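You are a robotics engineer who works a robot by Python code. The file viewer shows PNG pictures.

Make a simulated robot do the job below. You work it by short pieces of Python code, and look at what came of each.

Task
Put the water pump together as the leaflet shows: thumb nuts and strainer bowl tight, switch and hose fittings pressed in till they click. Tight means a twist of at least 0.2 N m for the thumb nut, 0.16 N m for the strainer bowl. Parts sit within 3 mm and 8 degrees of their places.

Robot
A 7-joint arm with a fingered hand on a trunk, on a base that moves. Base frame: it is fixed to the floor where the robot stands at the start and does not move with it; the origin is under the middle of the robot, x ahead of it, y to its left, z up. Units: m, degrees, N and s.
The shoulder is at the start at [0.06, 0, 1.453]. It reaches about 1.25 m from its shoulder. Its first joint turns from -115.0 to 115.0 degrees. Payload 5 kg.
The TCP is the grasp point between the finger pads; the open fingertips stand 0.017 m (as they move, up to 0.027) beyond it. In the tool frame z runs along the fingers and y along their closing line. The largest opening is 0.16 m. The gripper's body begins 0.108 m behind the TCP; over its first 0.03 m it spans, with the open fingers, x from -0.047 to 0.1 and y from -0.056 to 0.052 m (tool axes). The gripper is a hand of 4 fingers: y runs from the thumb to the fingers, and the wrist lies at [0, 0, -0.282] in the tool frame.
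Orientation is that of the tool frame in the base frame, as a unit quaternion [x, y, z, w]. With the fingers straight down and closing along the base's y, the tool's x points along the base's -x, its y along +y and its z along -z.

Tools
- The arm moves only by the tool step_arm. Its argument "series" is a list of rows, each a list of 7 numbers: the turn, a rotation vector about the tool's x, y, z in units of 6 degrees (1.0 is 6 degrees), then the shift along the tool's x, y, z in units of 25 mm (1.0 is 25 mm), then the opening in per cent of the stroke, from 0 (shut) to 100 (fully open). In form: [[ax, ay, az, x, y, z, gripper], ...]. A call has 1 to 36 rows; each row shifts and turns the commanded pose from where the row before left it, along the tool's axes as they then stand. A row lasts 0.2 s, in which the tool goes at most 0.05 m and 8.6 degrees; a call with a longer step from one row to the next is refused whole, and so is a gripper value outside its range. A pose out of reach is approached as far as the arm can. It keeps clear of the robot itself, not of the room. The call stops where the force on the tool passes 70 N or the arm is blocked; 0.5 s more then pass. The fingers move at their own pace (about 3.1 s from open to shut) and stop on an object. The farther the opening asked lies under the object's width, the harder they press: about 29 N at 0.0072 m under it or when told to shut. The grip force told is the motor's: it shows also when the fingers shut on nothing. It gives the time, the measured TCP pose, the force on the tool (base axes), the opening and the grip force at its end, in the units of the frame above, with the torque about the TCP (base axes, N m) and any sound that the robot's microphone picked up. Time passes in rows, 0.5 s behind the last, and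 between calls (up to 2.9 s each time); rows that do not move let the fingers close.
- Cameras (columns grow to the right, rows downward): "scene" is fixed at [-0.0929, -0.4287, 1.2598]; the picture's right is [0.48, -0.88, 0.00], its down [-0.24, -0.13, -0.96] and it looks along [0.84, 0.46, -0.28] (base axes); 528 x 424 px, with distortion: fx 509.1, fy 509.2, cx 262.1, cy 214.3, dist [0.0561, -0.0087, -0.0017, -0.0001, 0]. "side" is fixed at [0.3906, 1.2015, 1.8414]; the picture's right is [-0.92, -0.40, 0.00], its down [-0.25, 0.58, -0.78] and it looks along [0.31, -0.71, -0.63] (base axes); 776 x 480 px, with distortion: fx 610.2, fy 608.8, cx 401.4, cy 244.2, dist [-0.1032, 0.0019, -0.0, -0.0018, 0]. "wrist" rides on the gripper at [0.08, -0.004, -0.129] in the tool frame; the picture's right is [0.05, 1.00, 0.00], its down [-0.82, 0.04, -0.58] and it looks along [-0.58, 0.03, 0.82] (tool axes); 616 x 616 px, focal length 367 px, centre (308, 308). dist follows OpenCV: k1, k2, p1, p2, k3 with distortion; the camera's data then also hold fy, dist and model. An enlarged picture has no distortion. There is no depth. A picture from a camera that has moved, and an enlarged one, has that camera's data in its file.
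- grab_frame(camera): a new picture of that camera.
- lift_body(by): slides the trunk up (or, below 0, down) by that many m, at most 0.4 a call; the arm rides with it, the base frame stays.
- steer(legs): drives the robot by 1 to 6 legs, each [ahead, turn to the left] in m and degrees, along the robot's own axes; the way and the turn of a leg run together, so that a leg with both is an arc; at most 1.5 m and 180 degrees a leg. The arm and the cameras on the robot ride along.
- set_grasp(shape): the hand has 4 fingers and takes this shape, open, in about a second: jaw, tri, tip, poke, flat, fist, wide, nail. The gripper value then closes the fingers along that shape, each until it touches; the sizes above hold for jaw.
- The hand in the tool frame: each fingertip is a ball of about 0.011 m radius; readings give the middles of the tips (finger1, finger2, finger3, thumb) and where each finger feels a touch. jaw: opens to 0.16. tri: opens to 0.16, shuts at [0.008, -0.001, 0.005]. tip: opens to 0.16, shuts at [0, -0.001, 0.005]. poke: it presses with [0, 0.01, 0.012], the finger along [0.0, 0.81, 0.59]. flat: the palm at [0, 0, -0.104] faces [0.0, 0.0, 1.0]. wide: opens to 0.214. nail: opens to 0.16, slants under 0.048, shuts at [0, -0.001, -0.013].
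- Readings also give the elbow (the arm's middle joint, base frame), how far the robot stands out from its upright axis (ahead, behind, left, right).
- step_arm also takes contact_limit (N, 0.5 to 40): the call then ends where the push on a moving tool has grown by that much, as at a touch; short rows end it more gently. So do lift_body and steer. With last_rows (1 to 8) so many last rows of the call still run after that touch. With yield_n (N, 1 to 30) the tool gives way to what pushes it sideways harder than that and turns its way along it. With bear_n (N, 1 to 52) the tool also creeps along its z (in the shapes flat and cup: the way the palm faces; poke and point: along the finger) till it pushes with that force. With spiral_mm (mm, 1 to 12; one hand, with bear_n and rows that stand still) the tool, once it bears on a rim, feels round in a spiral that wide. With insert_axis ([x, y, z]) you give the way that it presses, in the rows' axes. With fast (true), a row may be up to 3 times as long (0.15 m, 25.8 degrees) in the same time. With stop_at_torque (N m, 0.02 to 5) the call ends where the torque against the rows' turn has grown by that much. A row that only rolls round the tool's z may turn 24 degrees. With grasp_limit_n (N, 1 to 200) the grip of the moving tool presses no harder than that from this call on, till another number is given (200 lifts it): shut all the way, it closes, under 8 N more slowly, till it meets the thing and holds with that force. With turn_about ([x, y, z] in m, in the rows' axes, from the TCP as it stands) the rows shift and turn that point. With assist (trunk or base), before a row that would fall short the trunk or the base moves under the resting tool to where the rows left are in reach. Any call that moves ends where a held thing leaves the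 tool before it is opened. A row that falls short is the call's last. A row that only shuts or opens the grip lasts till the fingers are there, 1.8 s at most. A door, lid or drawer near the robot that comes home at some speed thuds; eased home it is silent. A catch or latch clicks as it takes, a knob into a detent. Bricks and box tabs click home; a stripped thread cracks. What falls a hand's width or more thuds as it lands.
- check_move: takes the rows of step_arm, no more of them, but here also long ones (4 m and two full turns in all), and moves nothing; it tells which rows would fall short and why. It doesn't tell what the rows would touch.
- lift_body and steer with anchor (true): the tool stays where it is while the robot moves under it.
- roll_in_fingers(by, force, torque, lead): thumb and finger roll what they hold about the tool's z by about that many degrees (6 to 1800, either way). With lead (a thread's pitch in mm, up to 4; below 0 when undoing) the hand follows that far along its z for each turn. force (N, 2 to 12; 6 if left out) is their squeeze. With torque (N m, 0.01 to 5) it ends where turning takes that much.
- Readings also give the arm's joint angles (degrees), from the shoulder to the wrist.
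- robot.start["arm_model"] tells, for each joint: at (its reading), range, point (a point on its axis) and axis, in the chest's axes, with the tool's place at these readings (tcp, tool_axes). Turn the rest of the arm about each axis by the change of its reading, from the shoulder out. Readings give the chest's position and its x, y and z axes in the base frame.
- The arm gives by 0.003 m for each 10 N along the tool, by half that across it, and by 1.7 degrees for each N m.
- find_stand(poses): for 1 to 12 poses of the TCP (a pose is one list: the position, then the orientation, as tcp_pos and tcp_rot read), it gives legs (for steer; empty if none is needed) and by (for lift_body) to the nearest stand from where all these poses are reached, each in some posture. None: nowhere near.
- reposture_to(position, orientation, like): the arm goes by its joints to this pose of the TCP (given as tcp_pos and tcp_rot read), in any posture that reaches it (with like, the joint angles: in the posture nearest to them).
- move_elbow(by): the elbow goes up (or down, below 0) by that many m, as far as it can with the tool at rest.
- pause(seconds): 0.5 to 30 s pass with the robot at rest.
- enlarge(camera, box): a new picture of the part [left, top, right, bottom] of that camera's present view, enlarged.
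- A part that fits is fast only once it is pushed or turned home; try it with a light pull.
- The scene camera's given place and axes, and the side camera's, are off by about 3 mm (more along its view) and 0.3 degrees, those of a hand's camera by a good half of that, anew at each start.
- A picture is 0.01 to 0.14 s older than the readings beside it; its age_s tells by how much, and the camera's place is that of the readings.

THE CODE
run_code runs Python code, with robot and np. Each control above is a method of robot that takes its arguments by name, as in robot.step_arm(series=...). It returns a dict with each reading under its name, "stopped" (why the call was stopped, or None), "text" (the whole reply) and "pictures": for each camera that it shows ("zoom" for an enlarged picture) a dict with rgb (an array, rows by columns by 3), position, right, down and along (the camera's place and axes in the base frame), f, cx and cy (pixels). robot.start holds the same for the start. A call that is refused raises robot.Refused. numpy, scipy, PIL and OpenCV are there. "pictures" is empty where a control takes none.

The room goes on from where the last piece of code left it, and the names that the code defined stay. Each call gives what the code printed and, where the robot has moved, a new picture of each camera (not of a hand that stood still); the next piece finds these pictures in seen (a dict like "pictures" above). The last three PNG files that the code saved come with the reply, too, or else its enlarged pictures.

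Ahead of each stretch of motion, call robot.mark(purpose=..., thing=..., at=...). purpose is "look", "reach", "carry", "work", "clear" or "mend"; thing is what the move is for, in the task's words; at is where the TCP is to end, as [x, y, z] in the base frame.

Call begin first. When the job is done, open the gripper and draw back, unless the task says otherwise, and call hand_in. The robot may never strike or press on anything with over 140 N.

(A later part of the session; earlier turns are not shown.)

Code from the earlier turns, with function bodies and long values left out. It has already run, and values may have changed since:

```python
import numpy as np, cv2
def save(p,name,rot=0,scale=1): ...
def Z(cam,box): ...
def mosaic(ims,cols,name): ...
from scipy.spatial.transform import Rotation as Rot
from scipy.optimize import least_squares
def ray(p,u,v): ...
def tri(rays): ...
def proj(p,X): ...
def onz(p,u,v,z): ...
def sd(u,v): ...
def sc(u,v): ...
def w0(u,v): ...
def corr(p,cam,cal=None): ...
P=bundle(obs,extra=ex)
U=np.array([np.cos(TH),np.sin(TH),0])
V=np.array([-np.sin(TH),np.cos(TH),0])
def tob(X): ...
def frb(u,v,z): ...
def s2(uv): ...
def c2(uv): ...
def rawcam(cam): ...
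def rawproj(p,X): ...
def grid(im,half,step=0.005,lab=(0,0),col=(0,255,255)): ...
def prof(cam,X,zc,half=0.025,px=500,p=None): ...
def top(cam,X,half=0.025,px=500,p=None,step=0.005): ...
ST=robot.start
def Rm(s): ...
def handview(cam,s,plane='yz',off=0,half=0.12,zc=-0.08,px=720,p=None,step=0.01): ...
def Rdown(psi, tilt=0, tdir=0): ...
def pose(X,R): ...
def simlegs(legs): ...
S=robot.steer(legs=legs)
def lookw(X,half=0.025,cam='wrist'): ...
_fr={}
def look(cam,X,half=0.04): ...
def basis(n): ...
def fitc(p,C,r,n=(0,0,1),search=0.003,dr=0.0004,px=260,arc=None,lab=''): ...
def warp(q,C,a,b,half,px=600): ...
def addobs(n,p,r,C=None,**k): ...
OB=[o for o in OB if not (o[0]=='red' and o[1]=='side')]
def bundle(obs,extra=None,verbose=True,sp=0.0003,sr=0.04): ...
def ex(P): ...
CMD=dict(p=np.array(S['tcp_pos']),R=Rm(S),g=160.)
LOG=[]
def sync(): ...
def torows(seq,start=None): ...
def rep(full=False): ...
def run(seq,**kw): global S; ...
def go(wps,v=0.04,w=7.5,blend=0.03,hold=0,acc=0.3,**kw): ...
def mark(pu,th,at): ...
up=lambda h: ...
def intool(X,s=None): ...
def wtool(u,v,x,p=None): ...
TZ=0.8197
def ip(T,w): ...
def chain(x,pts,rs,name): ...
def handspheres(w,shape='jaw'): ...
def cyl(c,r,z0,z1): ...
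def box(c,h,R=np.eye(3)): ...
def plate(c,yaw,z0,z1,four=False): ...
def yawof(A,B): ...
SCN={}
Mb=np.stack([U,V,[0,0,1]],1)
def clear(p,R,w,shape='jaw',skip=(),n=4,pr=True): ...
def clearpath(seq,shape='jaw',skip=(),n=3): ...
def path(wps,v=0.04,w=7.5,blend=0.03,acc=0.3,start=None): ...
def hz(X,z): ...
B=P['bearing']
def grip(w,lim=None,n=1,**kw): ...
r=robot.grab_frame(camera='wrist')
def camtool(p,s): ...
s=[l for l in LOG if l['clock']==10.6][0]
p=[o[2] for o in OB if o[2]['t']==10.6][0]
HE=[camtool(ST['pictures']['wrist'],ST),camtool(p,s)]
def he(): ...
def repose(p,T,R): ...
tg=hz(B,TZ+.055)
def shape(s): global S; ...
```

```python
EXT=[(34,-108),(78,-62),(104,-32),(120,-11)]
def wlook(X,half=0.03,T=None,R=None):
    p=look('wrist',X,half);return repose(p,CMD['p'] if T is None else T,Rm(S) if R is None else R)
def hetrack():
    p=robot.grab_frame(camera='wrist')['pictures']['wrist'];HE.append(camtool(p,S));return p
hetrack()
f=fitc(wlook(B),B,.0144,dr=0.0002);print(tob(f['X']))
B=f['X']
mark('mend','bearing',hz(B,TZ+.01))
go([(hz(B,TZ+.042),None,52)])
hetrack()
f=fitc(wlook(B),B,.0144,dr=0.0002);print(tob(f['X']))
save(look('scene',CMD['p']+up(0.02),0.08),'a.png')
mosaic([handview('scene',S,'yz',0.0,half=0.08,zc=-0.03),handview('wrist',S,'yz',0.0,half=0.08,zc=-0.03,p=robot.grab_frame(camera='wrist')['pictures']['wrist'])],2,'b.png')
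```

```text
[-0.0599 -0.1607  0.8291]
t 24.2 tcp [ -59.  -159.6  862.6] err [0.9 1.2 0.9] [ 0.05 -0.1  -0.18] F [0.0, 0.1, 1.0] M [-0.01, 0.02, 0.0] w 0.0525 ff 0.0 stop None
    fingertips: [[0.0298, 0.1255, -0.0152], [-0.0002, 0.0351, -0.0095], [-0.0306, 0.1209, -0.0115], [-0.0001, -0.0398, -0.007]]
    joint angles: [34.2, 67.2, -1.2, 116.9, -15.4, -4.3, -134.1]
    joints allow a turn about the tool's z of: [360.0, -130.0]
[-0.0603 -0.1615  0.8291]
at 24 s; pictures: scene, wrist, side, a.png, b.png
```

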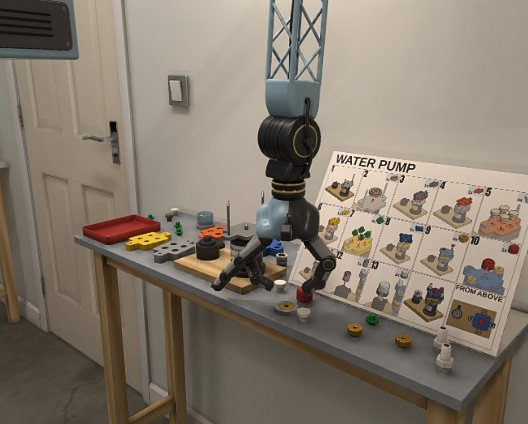

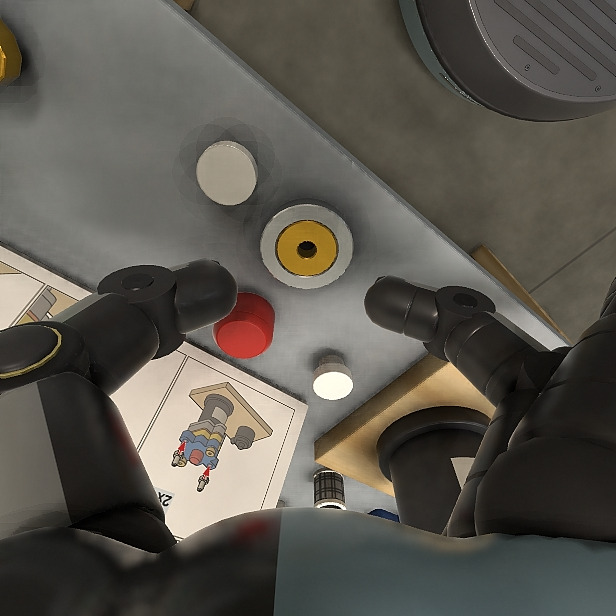

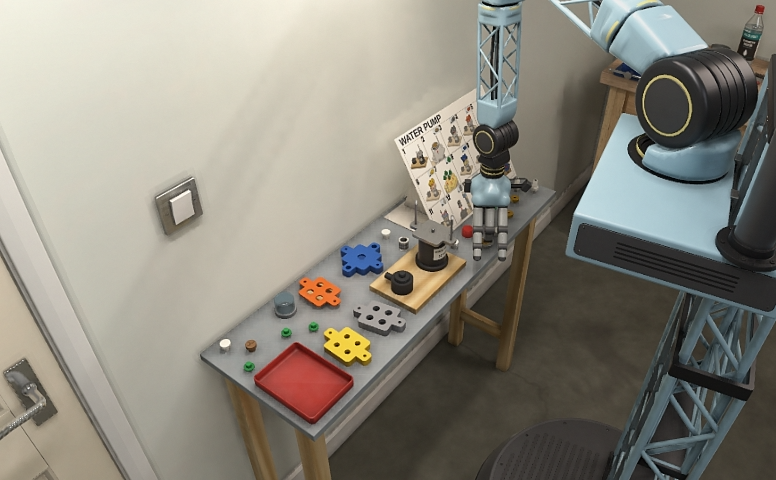

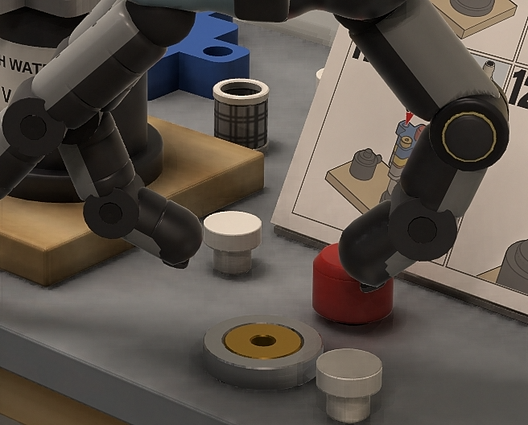

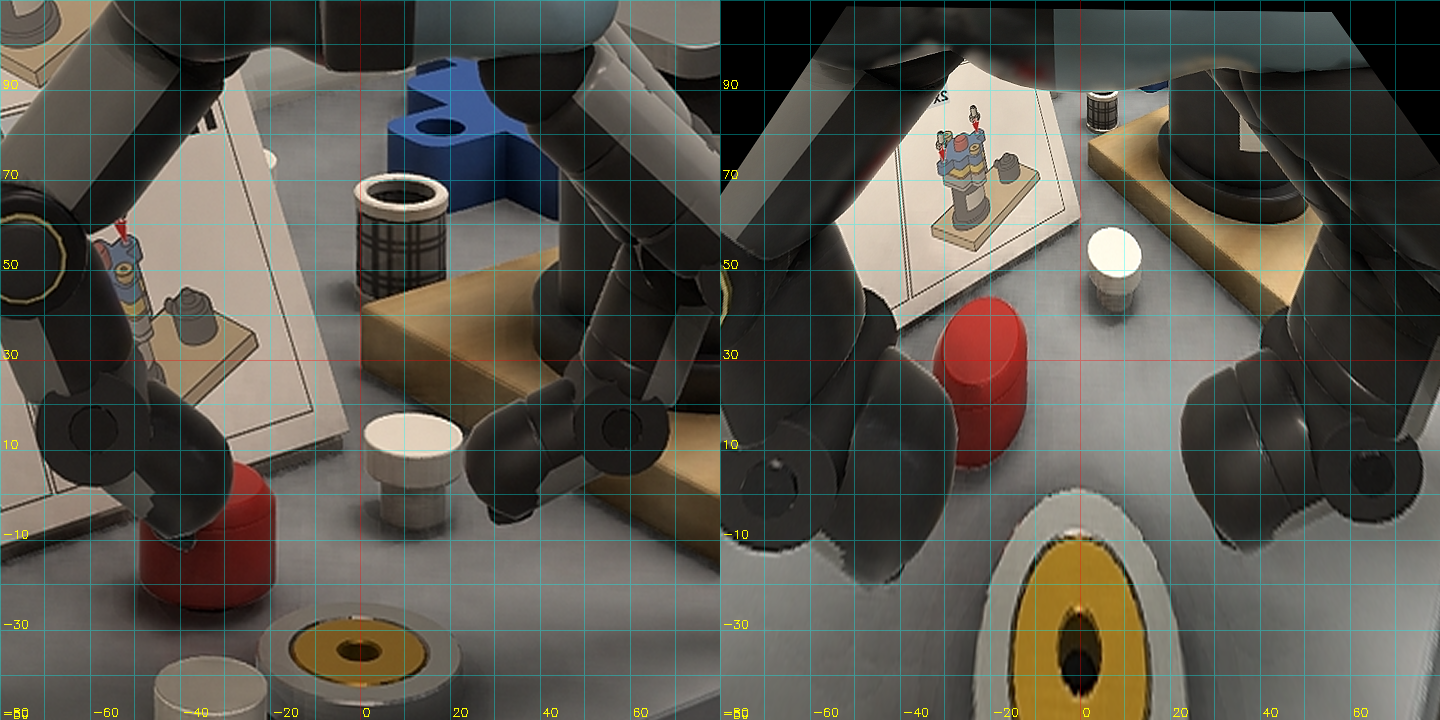

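```python
T=CMD['p'];R=Rm(S)
tp=lambda x,y,z:T+R@np.array([x,y,z])/1000
NP=[look('scene',tp(0,0,-5),0.045),wlook(tp(0,35,-5),0.022),wlook(tp(0,-40,-3),0.022),look('side',tp(0,0,0),0.04)]
def hv(p,off,yc,zc,half=0.025,px=600):
    q=corr(p,p['cam']);return grid(warp(q,tp(off,yc,zc),R[:,1],-R[:,2],half,px),half,0.005,lab=(yc/1000,-zc/1000))
mosaic([hv(NP[0],0,35,-5),hv(NP[0],0,-40,-5),hv(NP[1],0,35,-5),hv(NP[2],0,-40,-5)],2,'a.png')
mosaic([p['rgb'] for p in NP],2,'b.png')
```

```text
at 24 s; pictures: a.png, b.png
```

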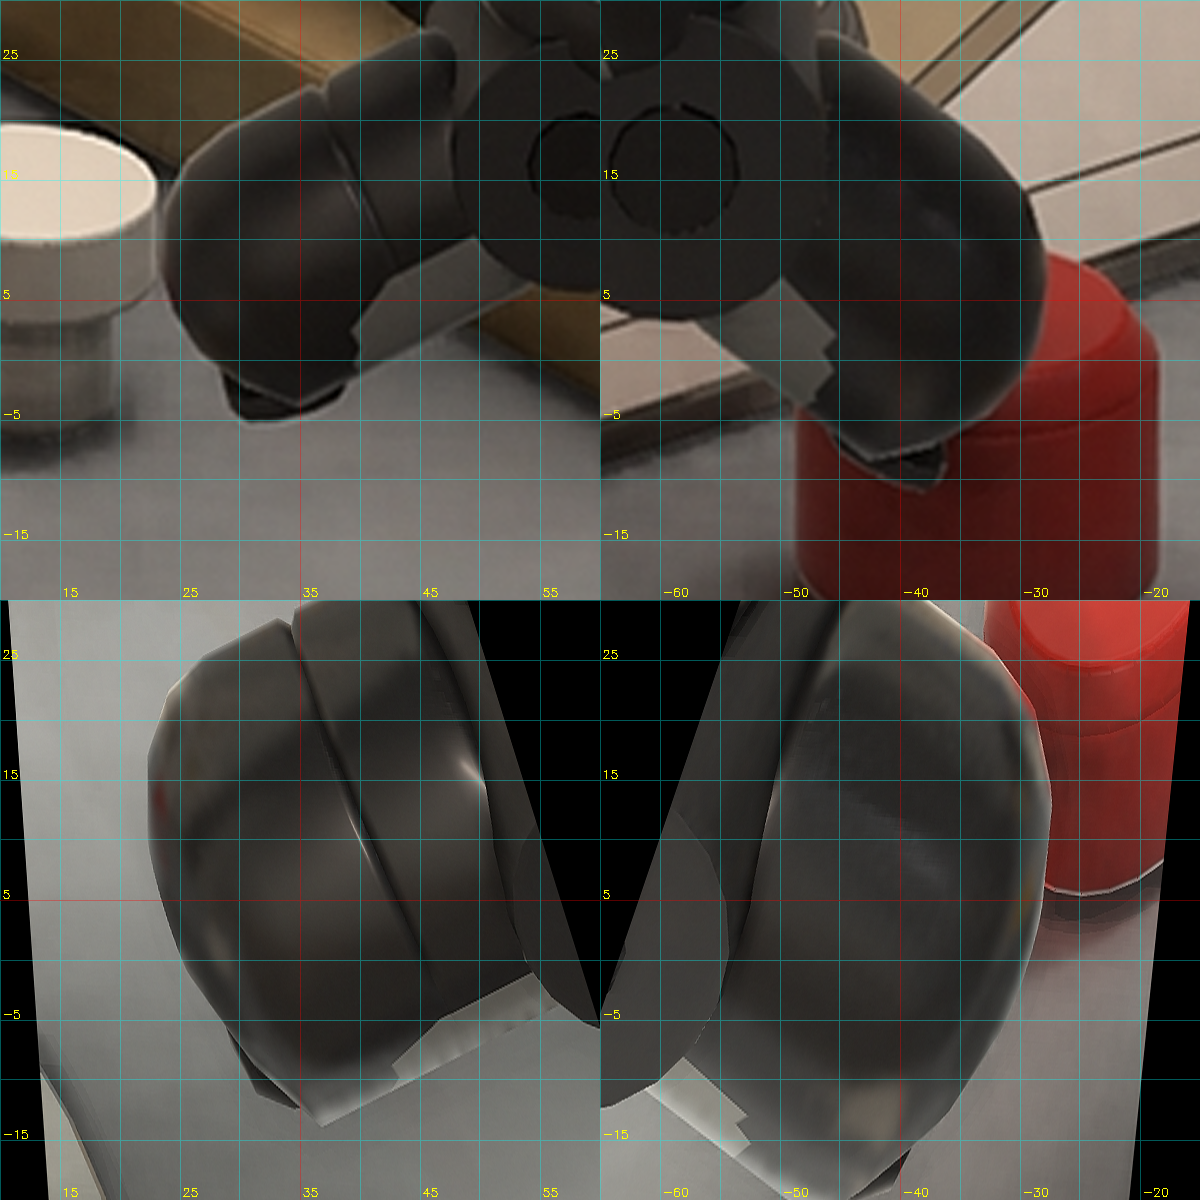

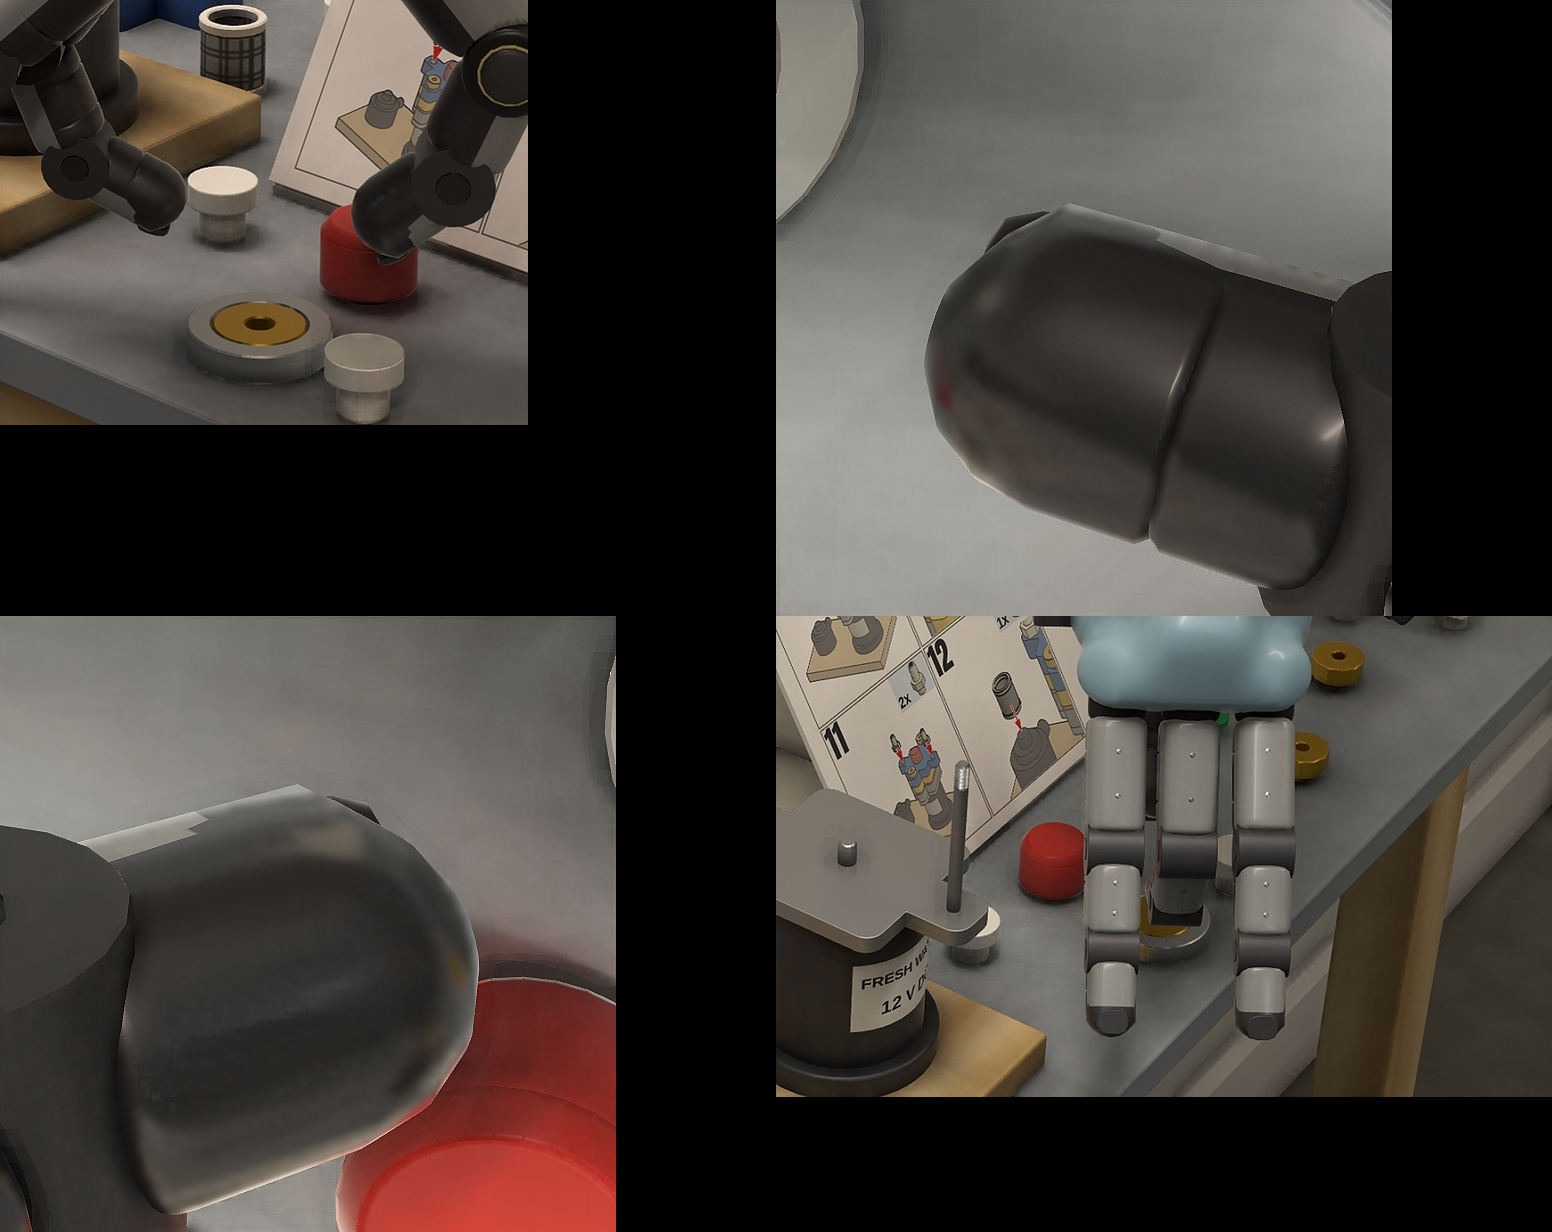

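```python
B=f['X'];R=Rdown(35)
go([(hz(B+R[:,1]*0.0015,TZ+.021),None,48)])
hetrack()
f=fitc(wlook(B),B,.0144,dr=0.0002);print(tob(f['X']))
T=CMD['p'];R=Rm(S);print(R.T@(f['X']-T)*1000)
p=look('scene',tp(0,0,0),0.045)
mosaic([hv(p,0,0,0,0.05,1000)],1,'a.png')
```

```text
t 25.3 tcp [ -60.7 -158.7  839.7] err [ 0.4  1.6 -1. ] [ 0.05 -0.1  -0.18] F [-0.8, -0.5, -0.5] M [0.03, -0.01, 0.02] w 0.0481 ff 0.1 stop None
    fingertips: [[0.0301, 0.1234, -0.0156], [-0.0004, 0.0338, -0.0116], [-0.0298, 0.1236, -0.013], [0.0003, -0.0365, -0.0143]]
    joint angles: [34.0, 69.8, -1.4, 115.3, -15.7, -5.3, -133.7]
    joints allow a turn about the tool's z of: [360.0, -130.0]
[-0.0601 -0.1614  0.8291]
[-0.1908 -1.4582 11.6009]
at 25 s; pictures: scene, wrist, side, a.png
```

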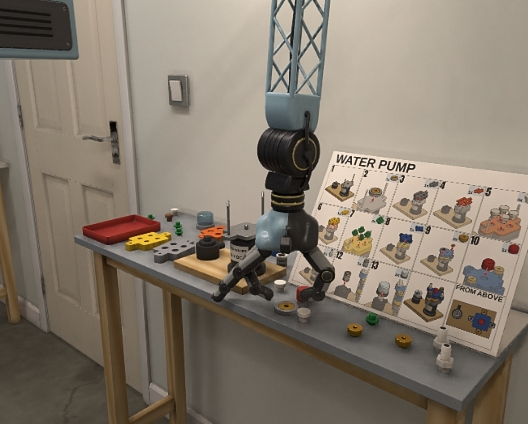

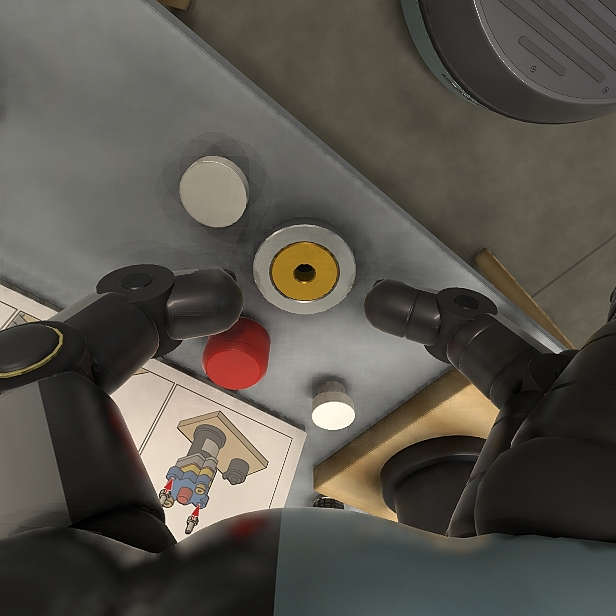

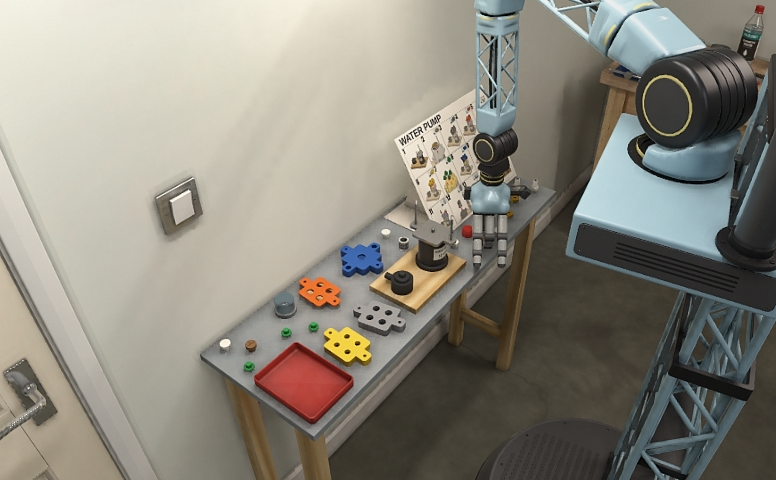

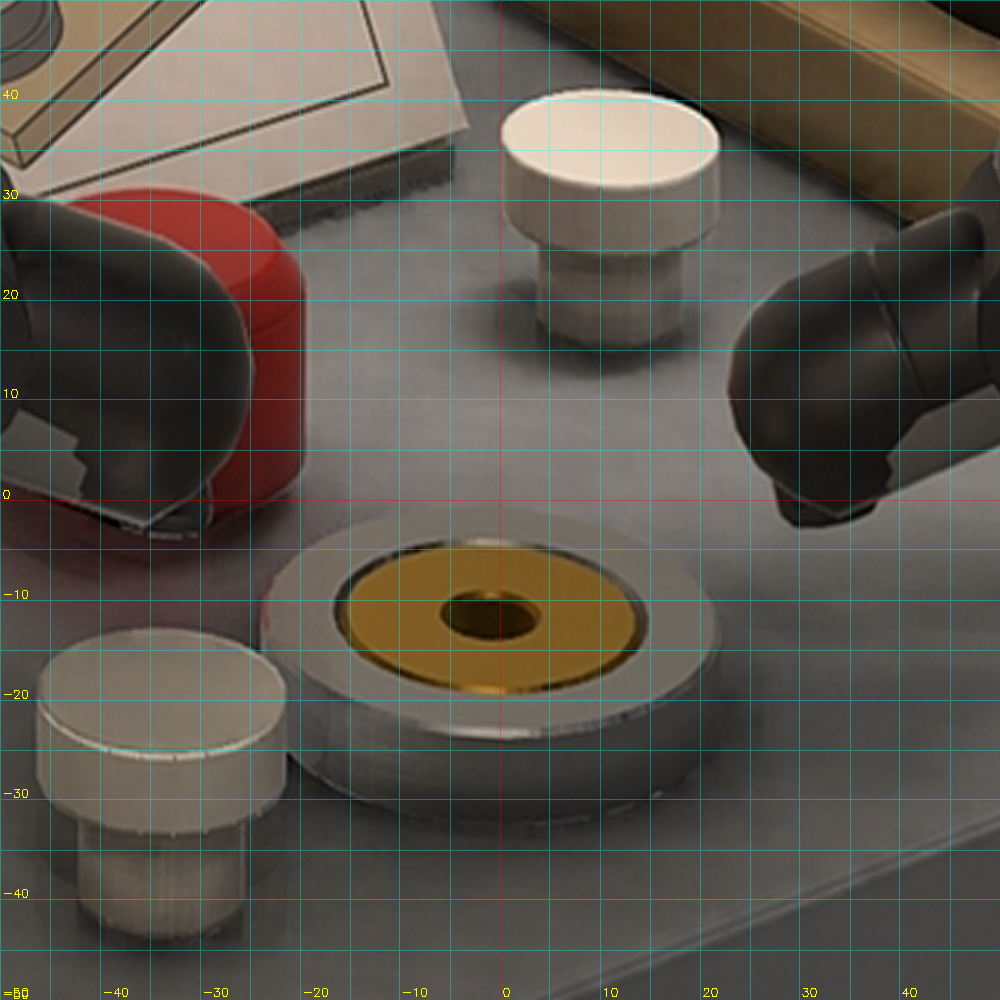

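```python
def fixz():
    # after a contact stop only the way along the line is unknown
    CMD['p']=np.array([CMD['p'][0],CMD['p'][1],S['tcp_pos'][2]])
go([(hz(CMD['p']+R[:,1]*0.0003,TZ+.006),),(hz(CMD['p']+R[:,1]*0.0003,TZ-.002),)],v=[.005,.002],blend=.002,contact_limit=3);fixz()
grip(30,8,n=2,bear_n=3);
hetrack()
T=CMD['p'];R=Rm(S)
p=look('scene',tp(0,0,0),0.045)
mosaic([hv(p,0,0,0,0.05,1000)],1,'a.png')
```

```text
t 27.7 tcp [ -60.9 -158.7  820.3] err [0.4 1.3 2.6] [ 0.05 -0.1  -0.18] F [-0.6, 0.2, 0.8] M [0.03, 0.02, 0.01] w 0.0485 ff 0.0 stop stopped in row 8: the force on the tool changed by as much as was asked; the commanded pose now lies on the row's line, as far along as the tool got
    fingertips: [[0.0297, 0.1253, -0.0146], [-0.0004, 0.0338, -0.0116], [-0.0298, 0.1236, -0.013], [0.0003, -0.0365, -0.0143]]
    touch: [-, [0.001, 0.0292, -0.0007], -, -]
    joint angles: [33.7, 72.3, -1.6, 113.4, -16.0, -5.9, -133.2]
    joints allow a turn about the tool's z of: [360.0, -130.0]
    stopped in row 8: the force on the tool changed by as much as was asked; the commanded pose now lies on the row's line, as far along as the tool got
t 29.1 tcp [ -60.8 -159.   820.1] err [ 0.6  1.1 -0.2] [ 0.67  0.18 -0.07] F [0.7, 0.9, 4.7] M [0.35, 0.02, 0.01] w 0.0396 ff 5.2 stop None
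    mean force: [0.01, 1.53, 4.7]
    fingertips: [[0.0299, 0.1069, -0.0024], [0.0001, 0.0296, -0.0114], [-0.0303, 0.1162, -0.0077], [0.0001, -0.0316, -0.0141]]
    touch: [-, [0.0027, 0.0229, -0.0089], [-0.0292, 0.1154, 0.0012], [0.0001, -0.0219, -0.009]]
    joint angles: [34.6, 72.2, -1.0, 113.2, -16.5, -5.1, -133.5]
    joints allow a turn about the tool's z of: [360.0, -130.0]
at 29 s; pictures: scene, wrist, side, a.png
```

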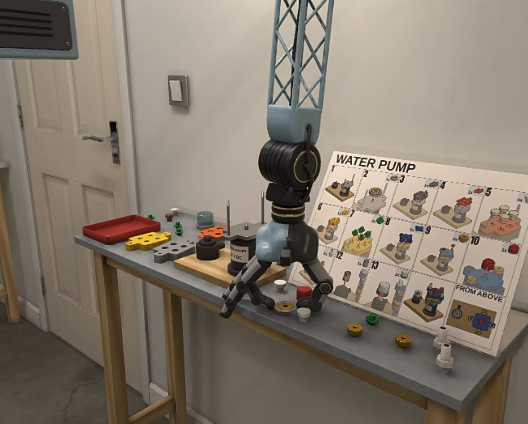

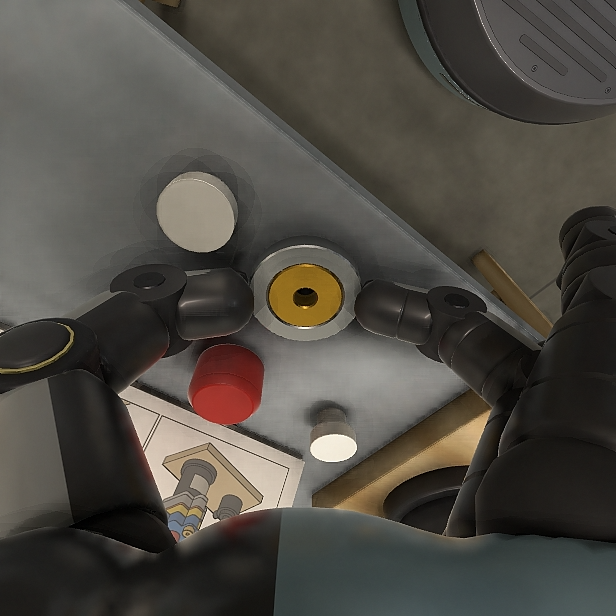

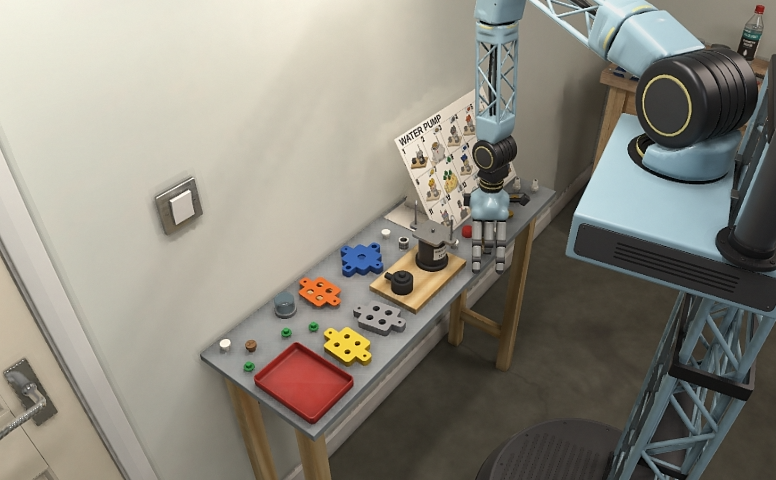

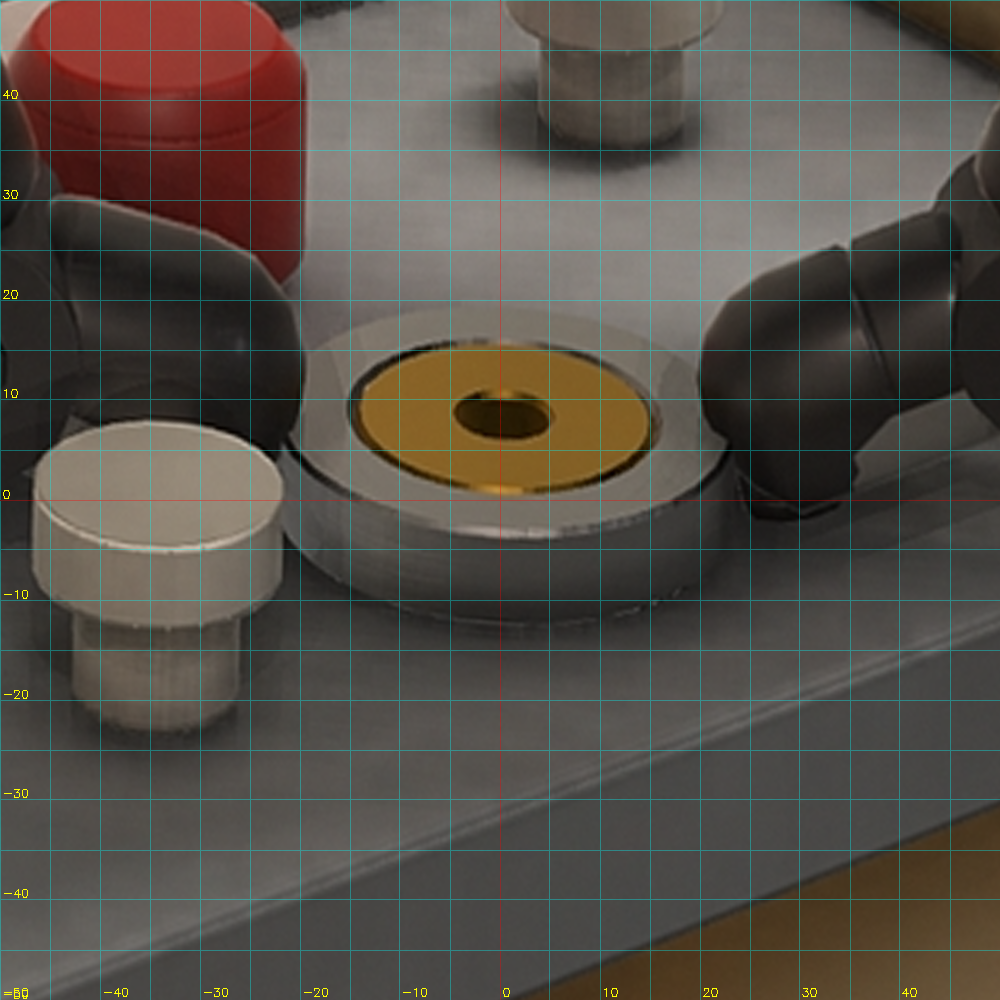

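```python
fixz()
mark('carry','bearing',hz(P['shaft'],0.935))
go([(CMD['p']+up(0.016),)],v=0.006)
hetrack()
T=CMD['p'];R=Rm(S)
p=look('scene',tp(0,0,0),0.045)
mosaic([hv(p,0,0,0,0.05,1000)],1,'a.png')
```

```text
t 30.2 tcp [ -61.2 -158.7  834.4] err [ 0.1  1.4 -1.7] [ 0.05 -0.1  -0.18] F [0.1, -0.7, -1.7] M [0.0, -0.05, 0.01] w 0.0366 ff 7.8 stop None
    fingertips: [[0.0298, 0.1015, 0.0012], [0.0003, 0.0296, -0.0119], [-0.03, 0.1034, 0.0004], [0.0004, -0.0307, -0.014]]
    touch: [-, [0.0054, 0.0235, -0.0019], -, [-0.0041, -0.0226, -0.0022]]
    joint angles: [33.8, 70.6, -1.6, 114.8, -16.4, -5.6, -132.9]
    joints allow a turn about the tool's z of: [360.0, -130.0]
at 30 s; pictures: scene, wrist, side, a.png
```

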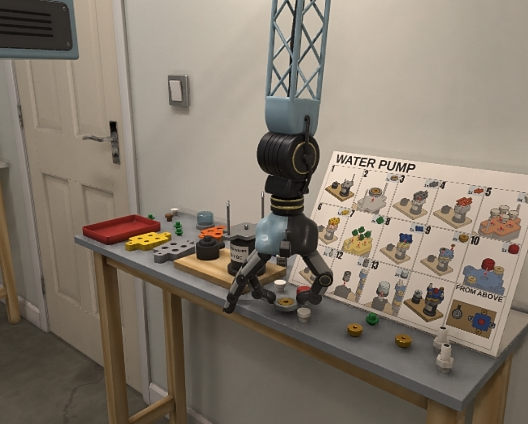

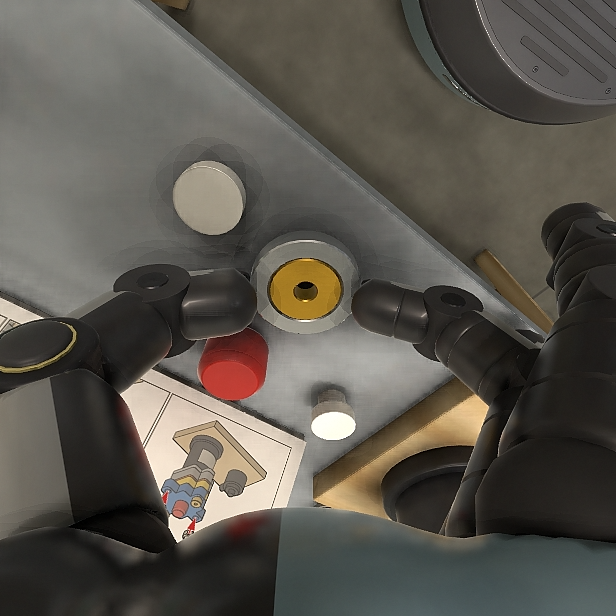

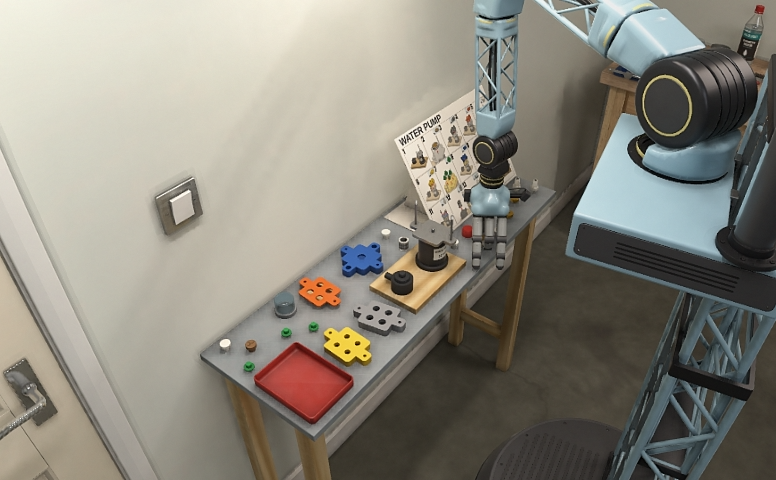

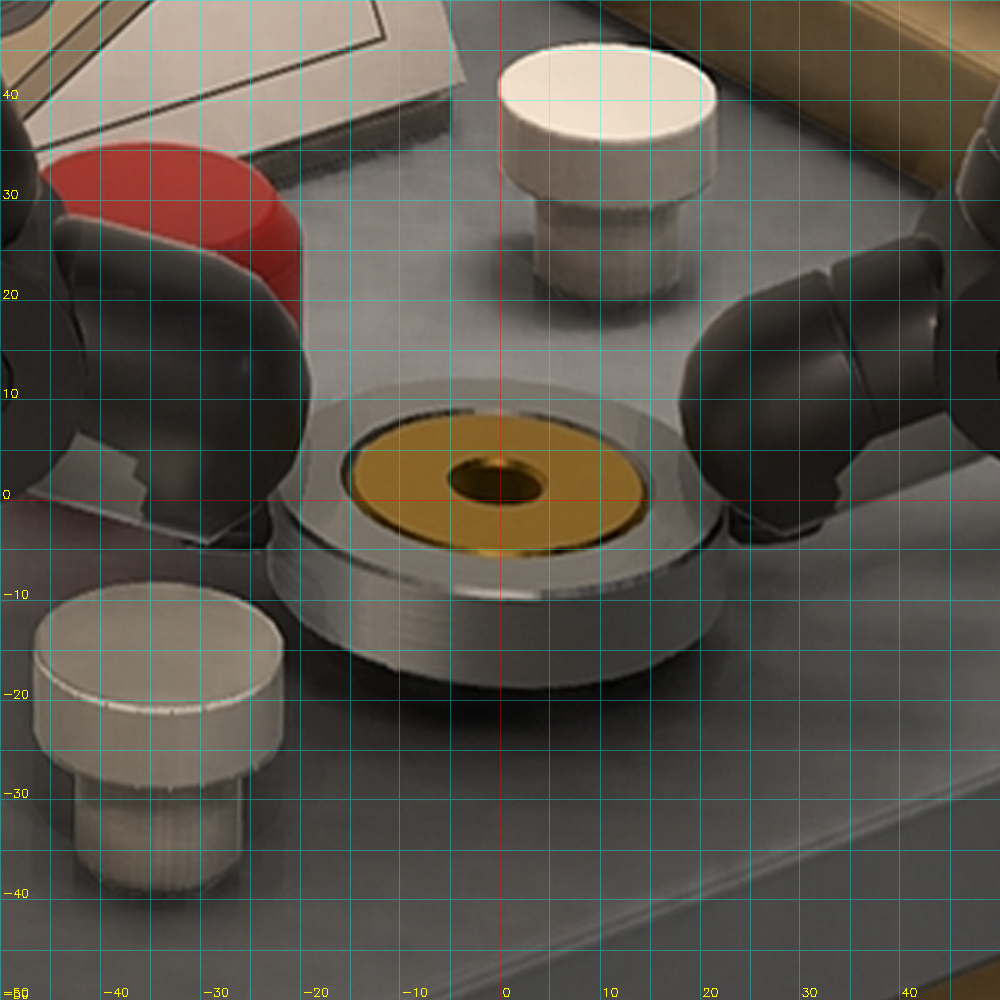

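```python
PC=(P['studA_top']+P['studB_top'])/2;print(tob(PC),yawof(P['studA_top'],P['studB_top']))
ZF=0.9317
# nail-shape finger model
NFK=np.array([[55,-52],[62,-55],[70,-58]]);NFJ=np.array([[33,-20],[45,-20],[57,-21]]);NTK=np.array([[-62,-56],[-68,-59],[-74,-62]]);NTJ=np.array([[-37,-20],[-49,-20],[-61,-20]])
_hs=handspheres
def handspheres(w,shape='jaw'):
    if shape!='nail' or w>50: return _hs(w,'tip' if shape=='nail' else shape)
    f=lambda T:np.array([np.interp(w,[0,24,48],T[:,k]) for k in range(2)])
    sp,nm=_hs(w,'tip');k=[i for i,n in enumerate(nm) if not n.startswith(('f2','th'))]
    out=chain(0,[(34,-108),f(NFK),f(NFJ),(w/2+10,-11.8)],[13,15,12,10.2],'f2_')+chain(0,[(-40,-105),f(NTK),f(NTJ),(-w/2-12.4,-14)],[15,16,13.5,12.4],'th_')
    for x in(30,-30): out+=chain(x,[(34,-108),(72,-58),(92,-24),(101,1)],[13,14,12,10.5],'sq')
    return np.vstack([sp[k],np.array([o[:4] for o in out])/1000]),[nm[i] for i in k]+[o[4] for o in out]
del SCN['bearing']
wps=[(hz(CMD['p'],0.93),),(hz(CMD['p']+V*0.03+U*.02,1.035),Rdown(15)),(hz(PC,1.035),Rdown(0)),(hz(PC,0.954),)]
seq=path(wps,v=0.03,blend=0.04,acc=0.2);print(len(seq),clearpath([(a,b,40) for a,b,c in seq],'nail',n=6))
```

```text
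[0.0002 0.0003 1.0033] 0.11143515432014181
17 [(5.8, 'studA', 'f3_2', 7), (14.8, 'board', 'sq2', 0), (16.1, 'w1', 'th_2', 0), (17.4, 'red', 'th_2', 0), (23.9, 'flange', 'th_2', 16), (31.6, 'motor', 'th_2', 16)]
at 30 s; pictures: none, as the robot has not moved
```

```python
wps=[(hz(CMD['p'],0.95),),(hz(CMD['p']+U*.01,1.045),Rdown(22)),(hz(PC,1.04),Rdown(0)),(hz(PC,0.954),)]
seq=path(wps,v=0.03,blend=0.04,acc=0.2);c=clearpath([(a,b,40) for a,b,c in seq],'nail',n=4);print(len(seq),c)
def locate(feats,sp=0.001,pr=True):
    T0=.5*(CMD['p']+np.array(S['tcp_pos']));p0=hetrack()
    t,M=he();Mc=np.stack([p0['right'],p0['down'],p0['along']],1);A,_,Bv=np.linalg.svd(Mc)
    R0=Rot.from_matrix([Rm(S),A@Bv@M.T]).mean().as_matrix()
    fs=[]
    for ft in feats:
        X,r=ft[:2];kw=dict(dr=0.0002,search=0.003);kw.update(ft[2] if len(ft)>2 else {})
        fs.append(fitc(wlook(X,r+0.008,T0,R0),X,r,**kw))
    def pose_(x): return T0+x[:3],Rot.from_rotvec(x[3:]).as_matrix()@R0
    def res(x):
        T,R=pose_(x);r=[]
        for ft,f in zip(feats,fs):
            q=corr(repose(f['p'],T,R),'wrist');r+=list((proj(q,ft[0])[0]-f['uv'])*np.linalg.norm(ft[0]-q['position'])/q['f']/0.0001)
        return np.r_[r,x[:3]/sp,np.degrees(x[3:])/np.array([.08,.08,.15])]
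    s=least_squares(res,np.zeros(6),x_scale=0.001);T,R=pose_(s.x)
    EST.update(T=T,R=R,t=S['clock'],ims=[f['im'] for f in fs],fs=fs)
    if pr: print('EST',np.round(tob(T)*1000,2),'-cmd',np.round(Mb.T@(T-CMD['p'])*1000,2),'rot-cmd',np.round(Mb.T@np.degrees(Rot.from_matrix(R@CMD['R'].T).as_rotvec()),2),'res',np.round(s.fun[:-6]*.1,2))
    return T,R
EST={}
def elook(X,half=0.03): return wlook(X,half,EST['T'],EST['R'])
def tric(X,r,cams=('wrist','scene','side'),arcs={},**kw):
    k=dict(dr=0.0003,search=0.003);k.update(kw);X=np.array(X,float)
    ps={c:(elook(X,r+0.01) if c=='wrist' else look(c,X,r+0.01)) for c in cams}
    for it in range(2):
        fs=[fitc(ps[c],X,r,arc=arcs.get(c),**k) for c in cams];X,e=tri([f['ray'] for f in fs])
    print('  tri',np.round(tob(X)*1000,2),'res',np.round(e,2),'r',[round(f['r']*1000,2) for f in fs],'tool',np.round(EST['R'].T@(X-EST['T'])*1000,2))
    EST['ims']+=[f['im'] for f in fs];return X
STUDS=[(P['studA_top'],.002),(P['studB_top'],.002)]
if c[0][0]>12:
    run(seq)
    locate(STUDS)
    Xb=tric(EST['T']+up(0.003),.0144,('wrist','scene'))
    mosaic(EST['ims'],4,'a.png');save(look('scene',hz(PC,0.95),0.05),'b.png')
```

```text
18 [(14.8, 'board', 'sq2', 0), (16.1, 'w1', 'th_2', 0), (17.4, 'red', 'th_2', 0), (23.9, 'flange', 'th_2', 17)]
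t 34.4 tcp [ -0.3   1.2 951.6] err [-0.5  0.9 -2.4] [0.1  0.13 0.4 ] F [-0.1, -0.3, -1.8] M [-0.01, 0.01, 0.0] w 0.0362 ff 8.1 stop None
    fingertips: [[0.0297, 0.0955, 0.0045], [0.0003, 0.0296, -0.0119], [-0.0301, 0.0946, 0.005], [0.0004, -0.0307, -0.014]]
    touch: [-, [0.0043, 0.0235, -0.001], -, [-0.0031, -0.0221, -0.0022]]
    joint angles: [15.1, 56.5, -0.3, 121.1, 7.5, 2.6, -103.1]
    joints allow a turn about the tool's z of: [340.0, -150.0]
EST [ -0.11   1.43 952.44] -cmd [-0.35  1.11 -1.56] rot-cmd [0.08 0.03 0.35] res [-0.    0.    0.01 -0.  ]
  tri [ -1.62   0.79 956.77] res [0.57 0.57] r [np.float64(14.63), np.float64(14.1)] tool [ 1.52 -0.62 -4.33]
at 34 s; pictures: scene, wrist, side, a.png, b.png
```

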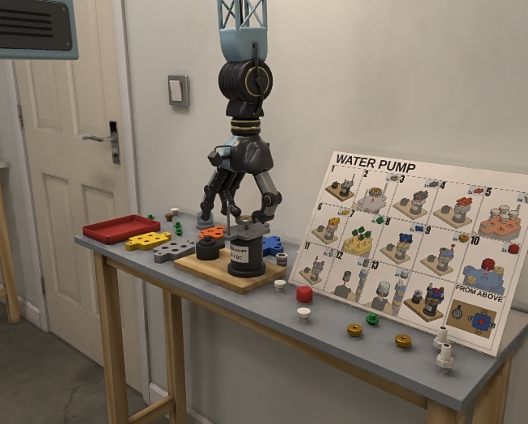

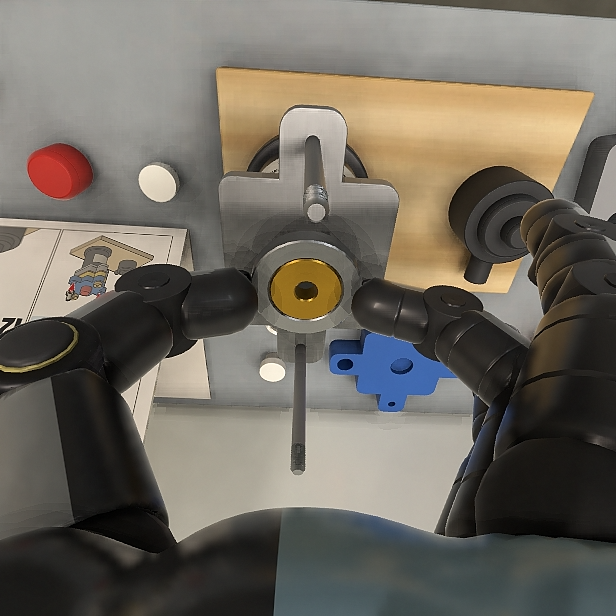

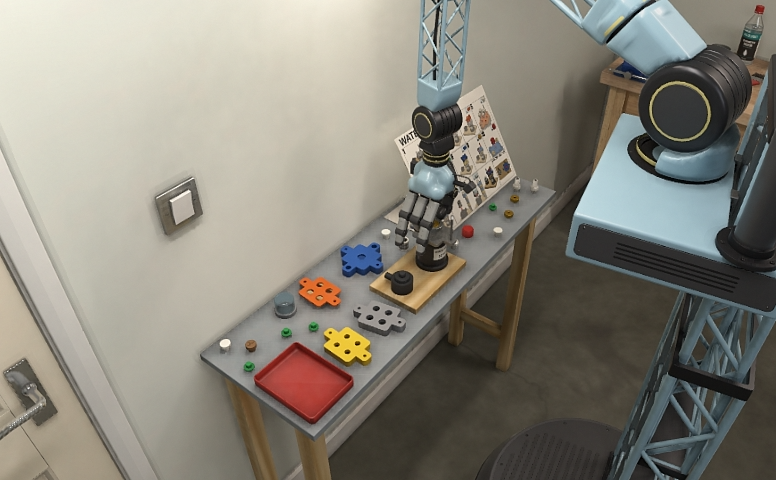

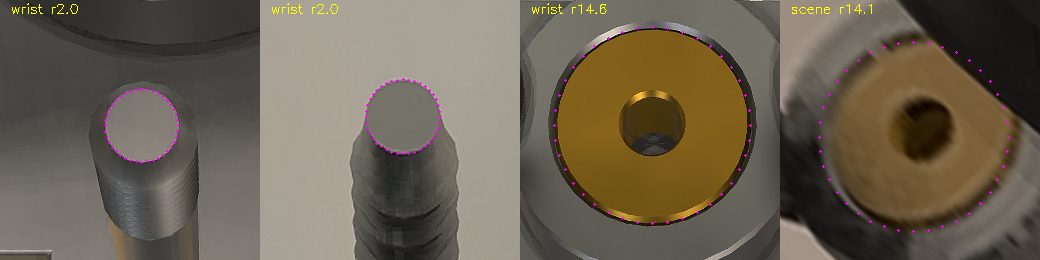

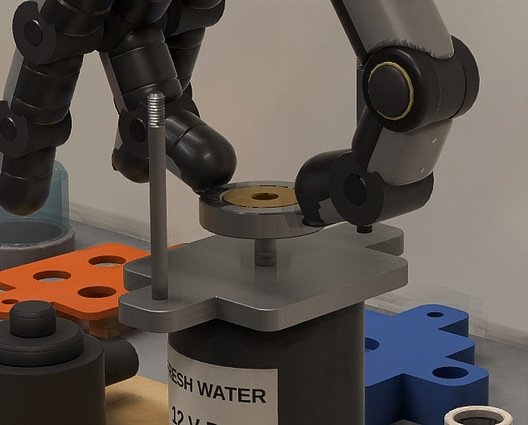

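```python
EST['ims']=[]
X1=tric(Xb-up(0.001),.0048,('wrist','scene'),dr=0.0003)
p=elook(X1,0.03)
for r_,a in((.0144,None),(.0224,None),(.0048,None)):
    f=fitc(p,X1,r_,dr=0.0004,arc=a);print(r_,f['r'],tob(f['X'])*1000);EST['ims'].append(f['im'])
mosaic(EST['ims'],5,'a.png')
mosaic([prof('scene',PC,0.945,0.03,720),p['rgb']],2,'b.png')
```

```text
tri [ -0.62   0.35 956.25] res [0.3 0.3] r [np.float64(4.46), np.float64(4.69)] tool [ 0.52 -1.07 -3.81]
0.0144 0.014599999999999998 [ -0.8139   0.6866 956.2464]
0.0224 0.022279999999999998 [ -0.8839   0.3166 956.2464]
0.0048 0.004999999999999999 [ -0.4039   0.5766 956.2464]
at 34 s; pictures: a.png, b.png
```

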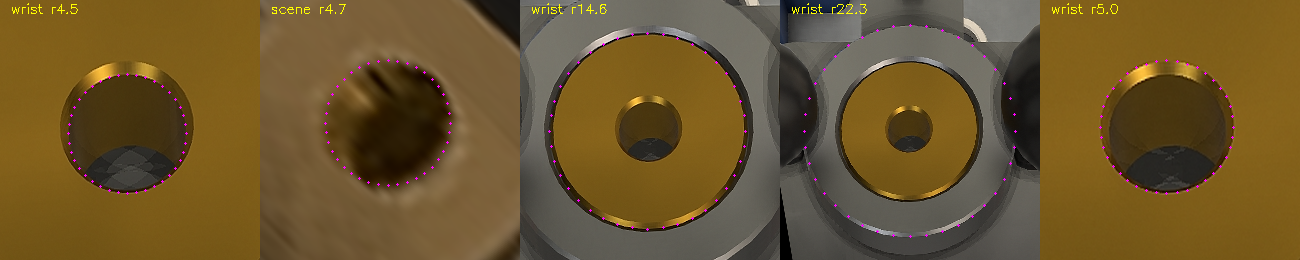

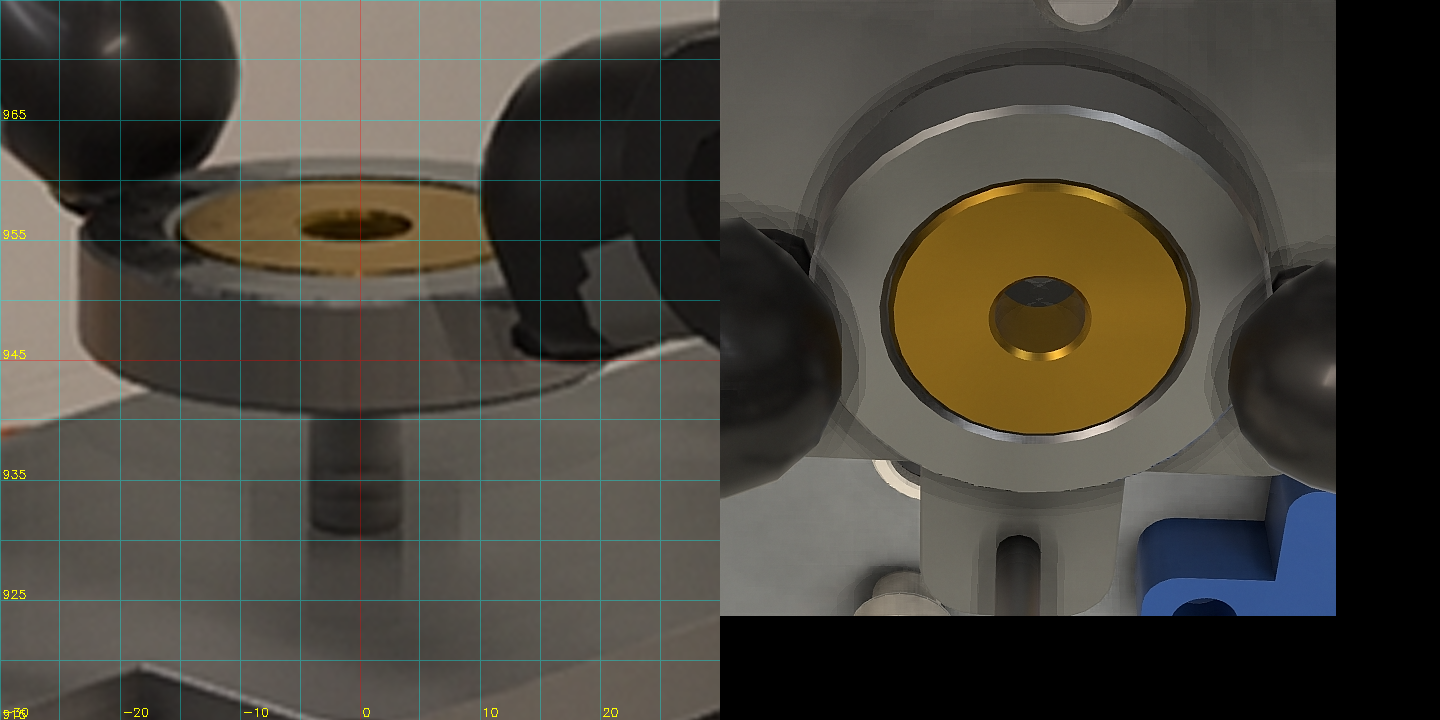

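```python
def rebase():
    CMD['p']=EST['T'].copy();CMD['R']=EST['R'].copy()
rebase()
d=U*0.0004-V*0.0001
go([(CMD['p']+d-up(0.004),),(CMD['p']+d-up(0.017),)],v=[0.004,0.0025],blend=0.002,contact_limit=3)
if S['stopped']: fixz()
locate(STUDS)
X1=tric(hz(PC,0.9415),.0048,('wrist','scene'),dr=0.0003)
mosaic([prof('scene',PC,0.945,0.03,720)],1,'b.png')
```

```text
t 36.5 tcp [  2.7   1.8 936.8] err [2.4 0.4 1.4] [ 0.03 -0.02 -0.52] F [0.5, 0.0, -0.1] M [0.06, -0.01, 0.01] w 0.0363 ff 7.9 stop stopped in row 7: the force on the tool changed by as much as was asked; the commanded pose now lies on the row's line, as far along as the tool got
    fingertips: [[0.0297, 0.0955, 0.0045], [0.0003, 0.0296, -0.0119], [-0.0301, 0.0946, 0.005], [0.0002, -0.0314, -0.0134]]
    touch: [-, [0.0049, 0.0237, -0.0022], -, [-0.003, -0.022, -0.0023]]
    joint angles: [15.3, 58.3, -0.2, 120.1, 7.3, 1.7, -102.6]
    joints allow a turn about the tool's z of: [340.0, -150.0]
    stopped in row 7: the force on the tool changed by as much as was asked; the commanded pose now lies on the row's line, as far along as the tool got
EST [  0.5    0.94 938.34] -cmd [ 0.21 -0.38  1.54] rot-cmd [ 0.04 -0.03 -0.67] res [ 0.04 -0.02 -0.04  0.02]
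  tri [  0.89  -0.12 941.  ] res [0.2 0.2] r [np.float64(5.1), np.float64(4.34)] tool [-0.39 -1.05 -2.66]
at 36 s; pictures: scene, wrist, side, b.png
```

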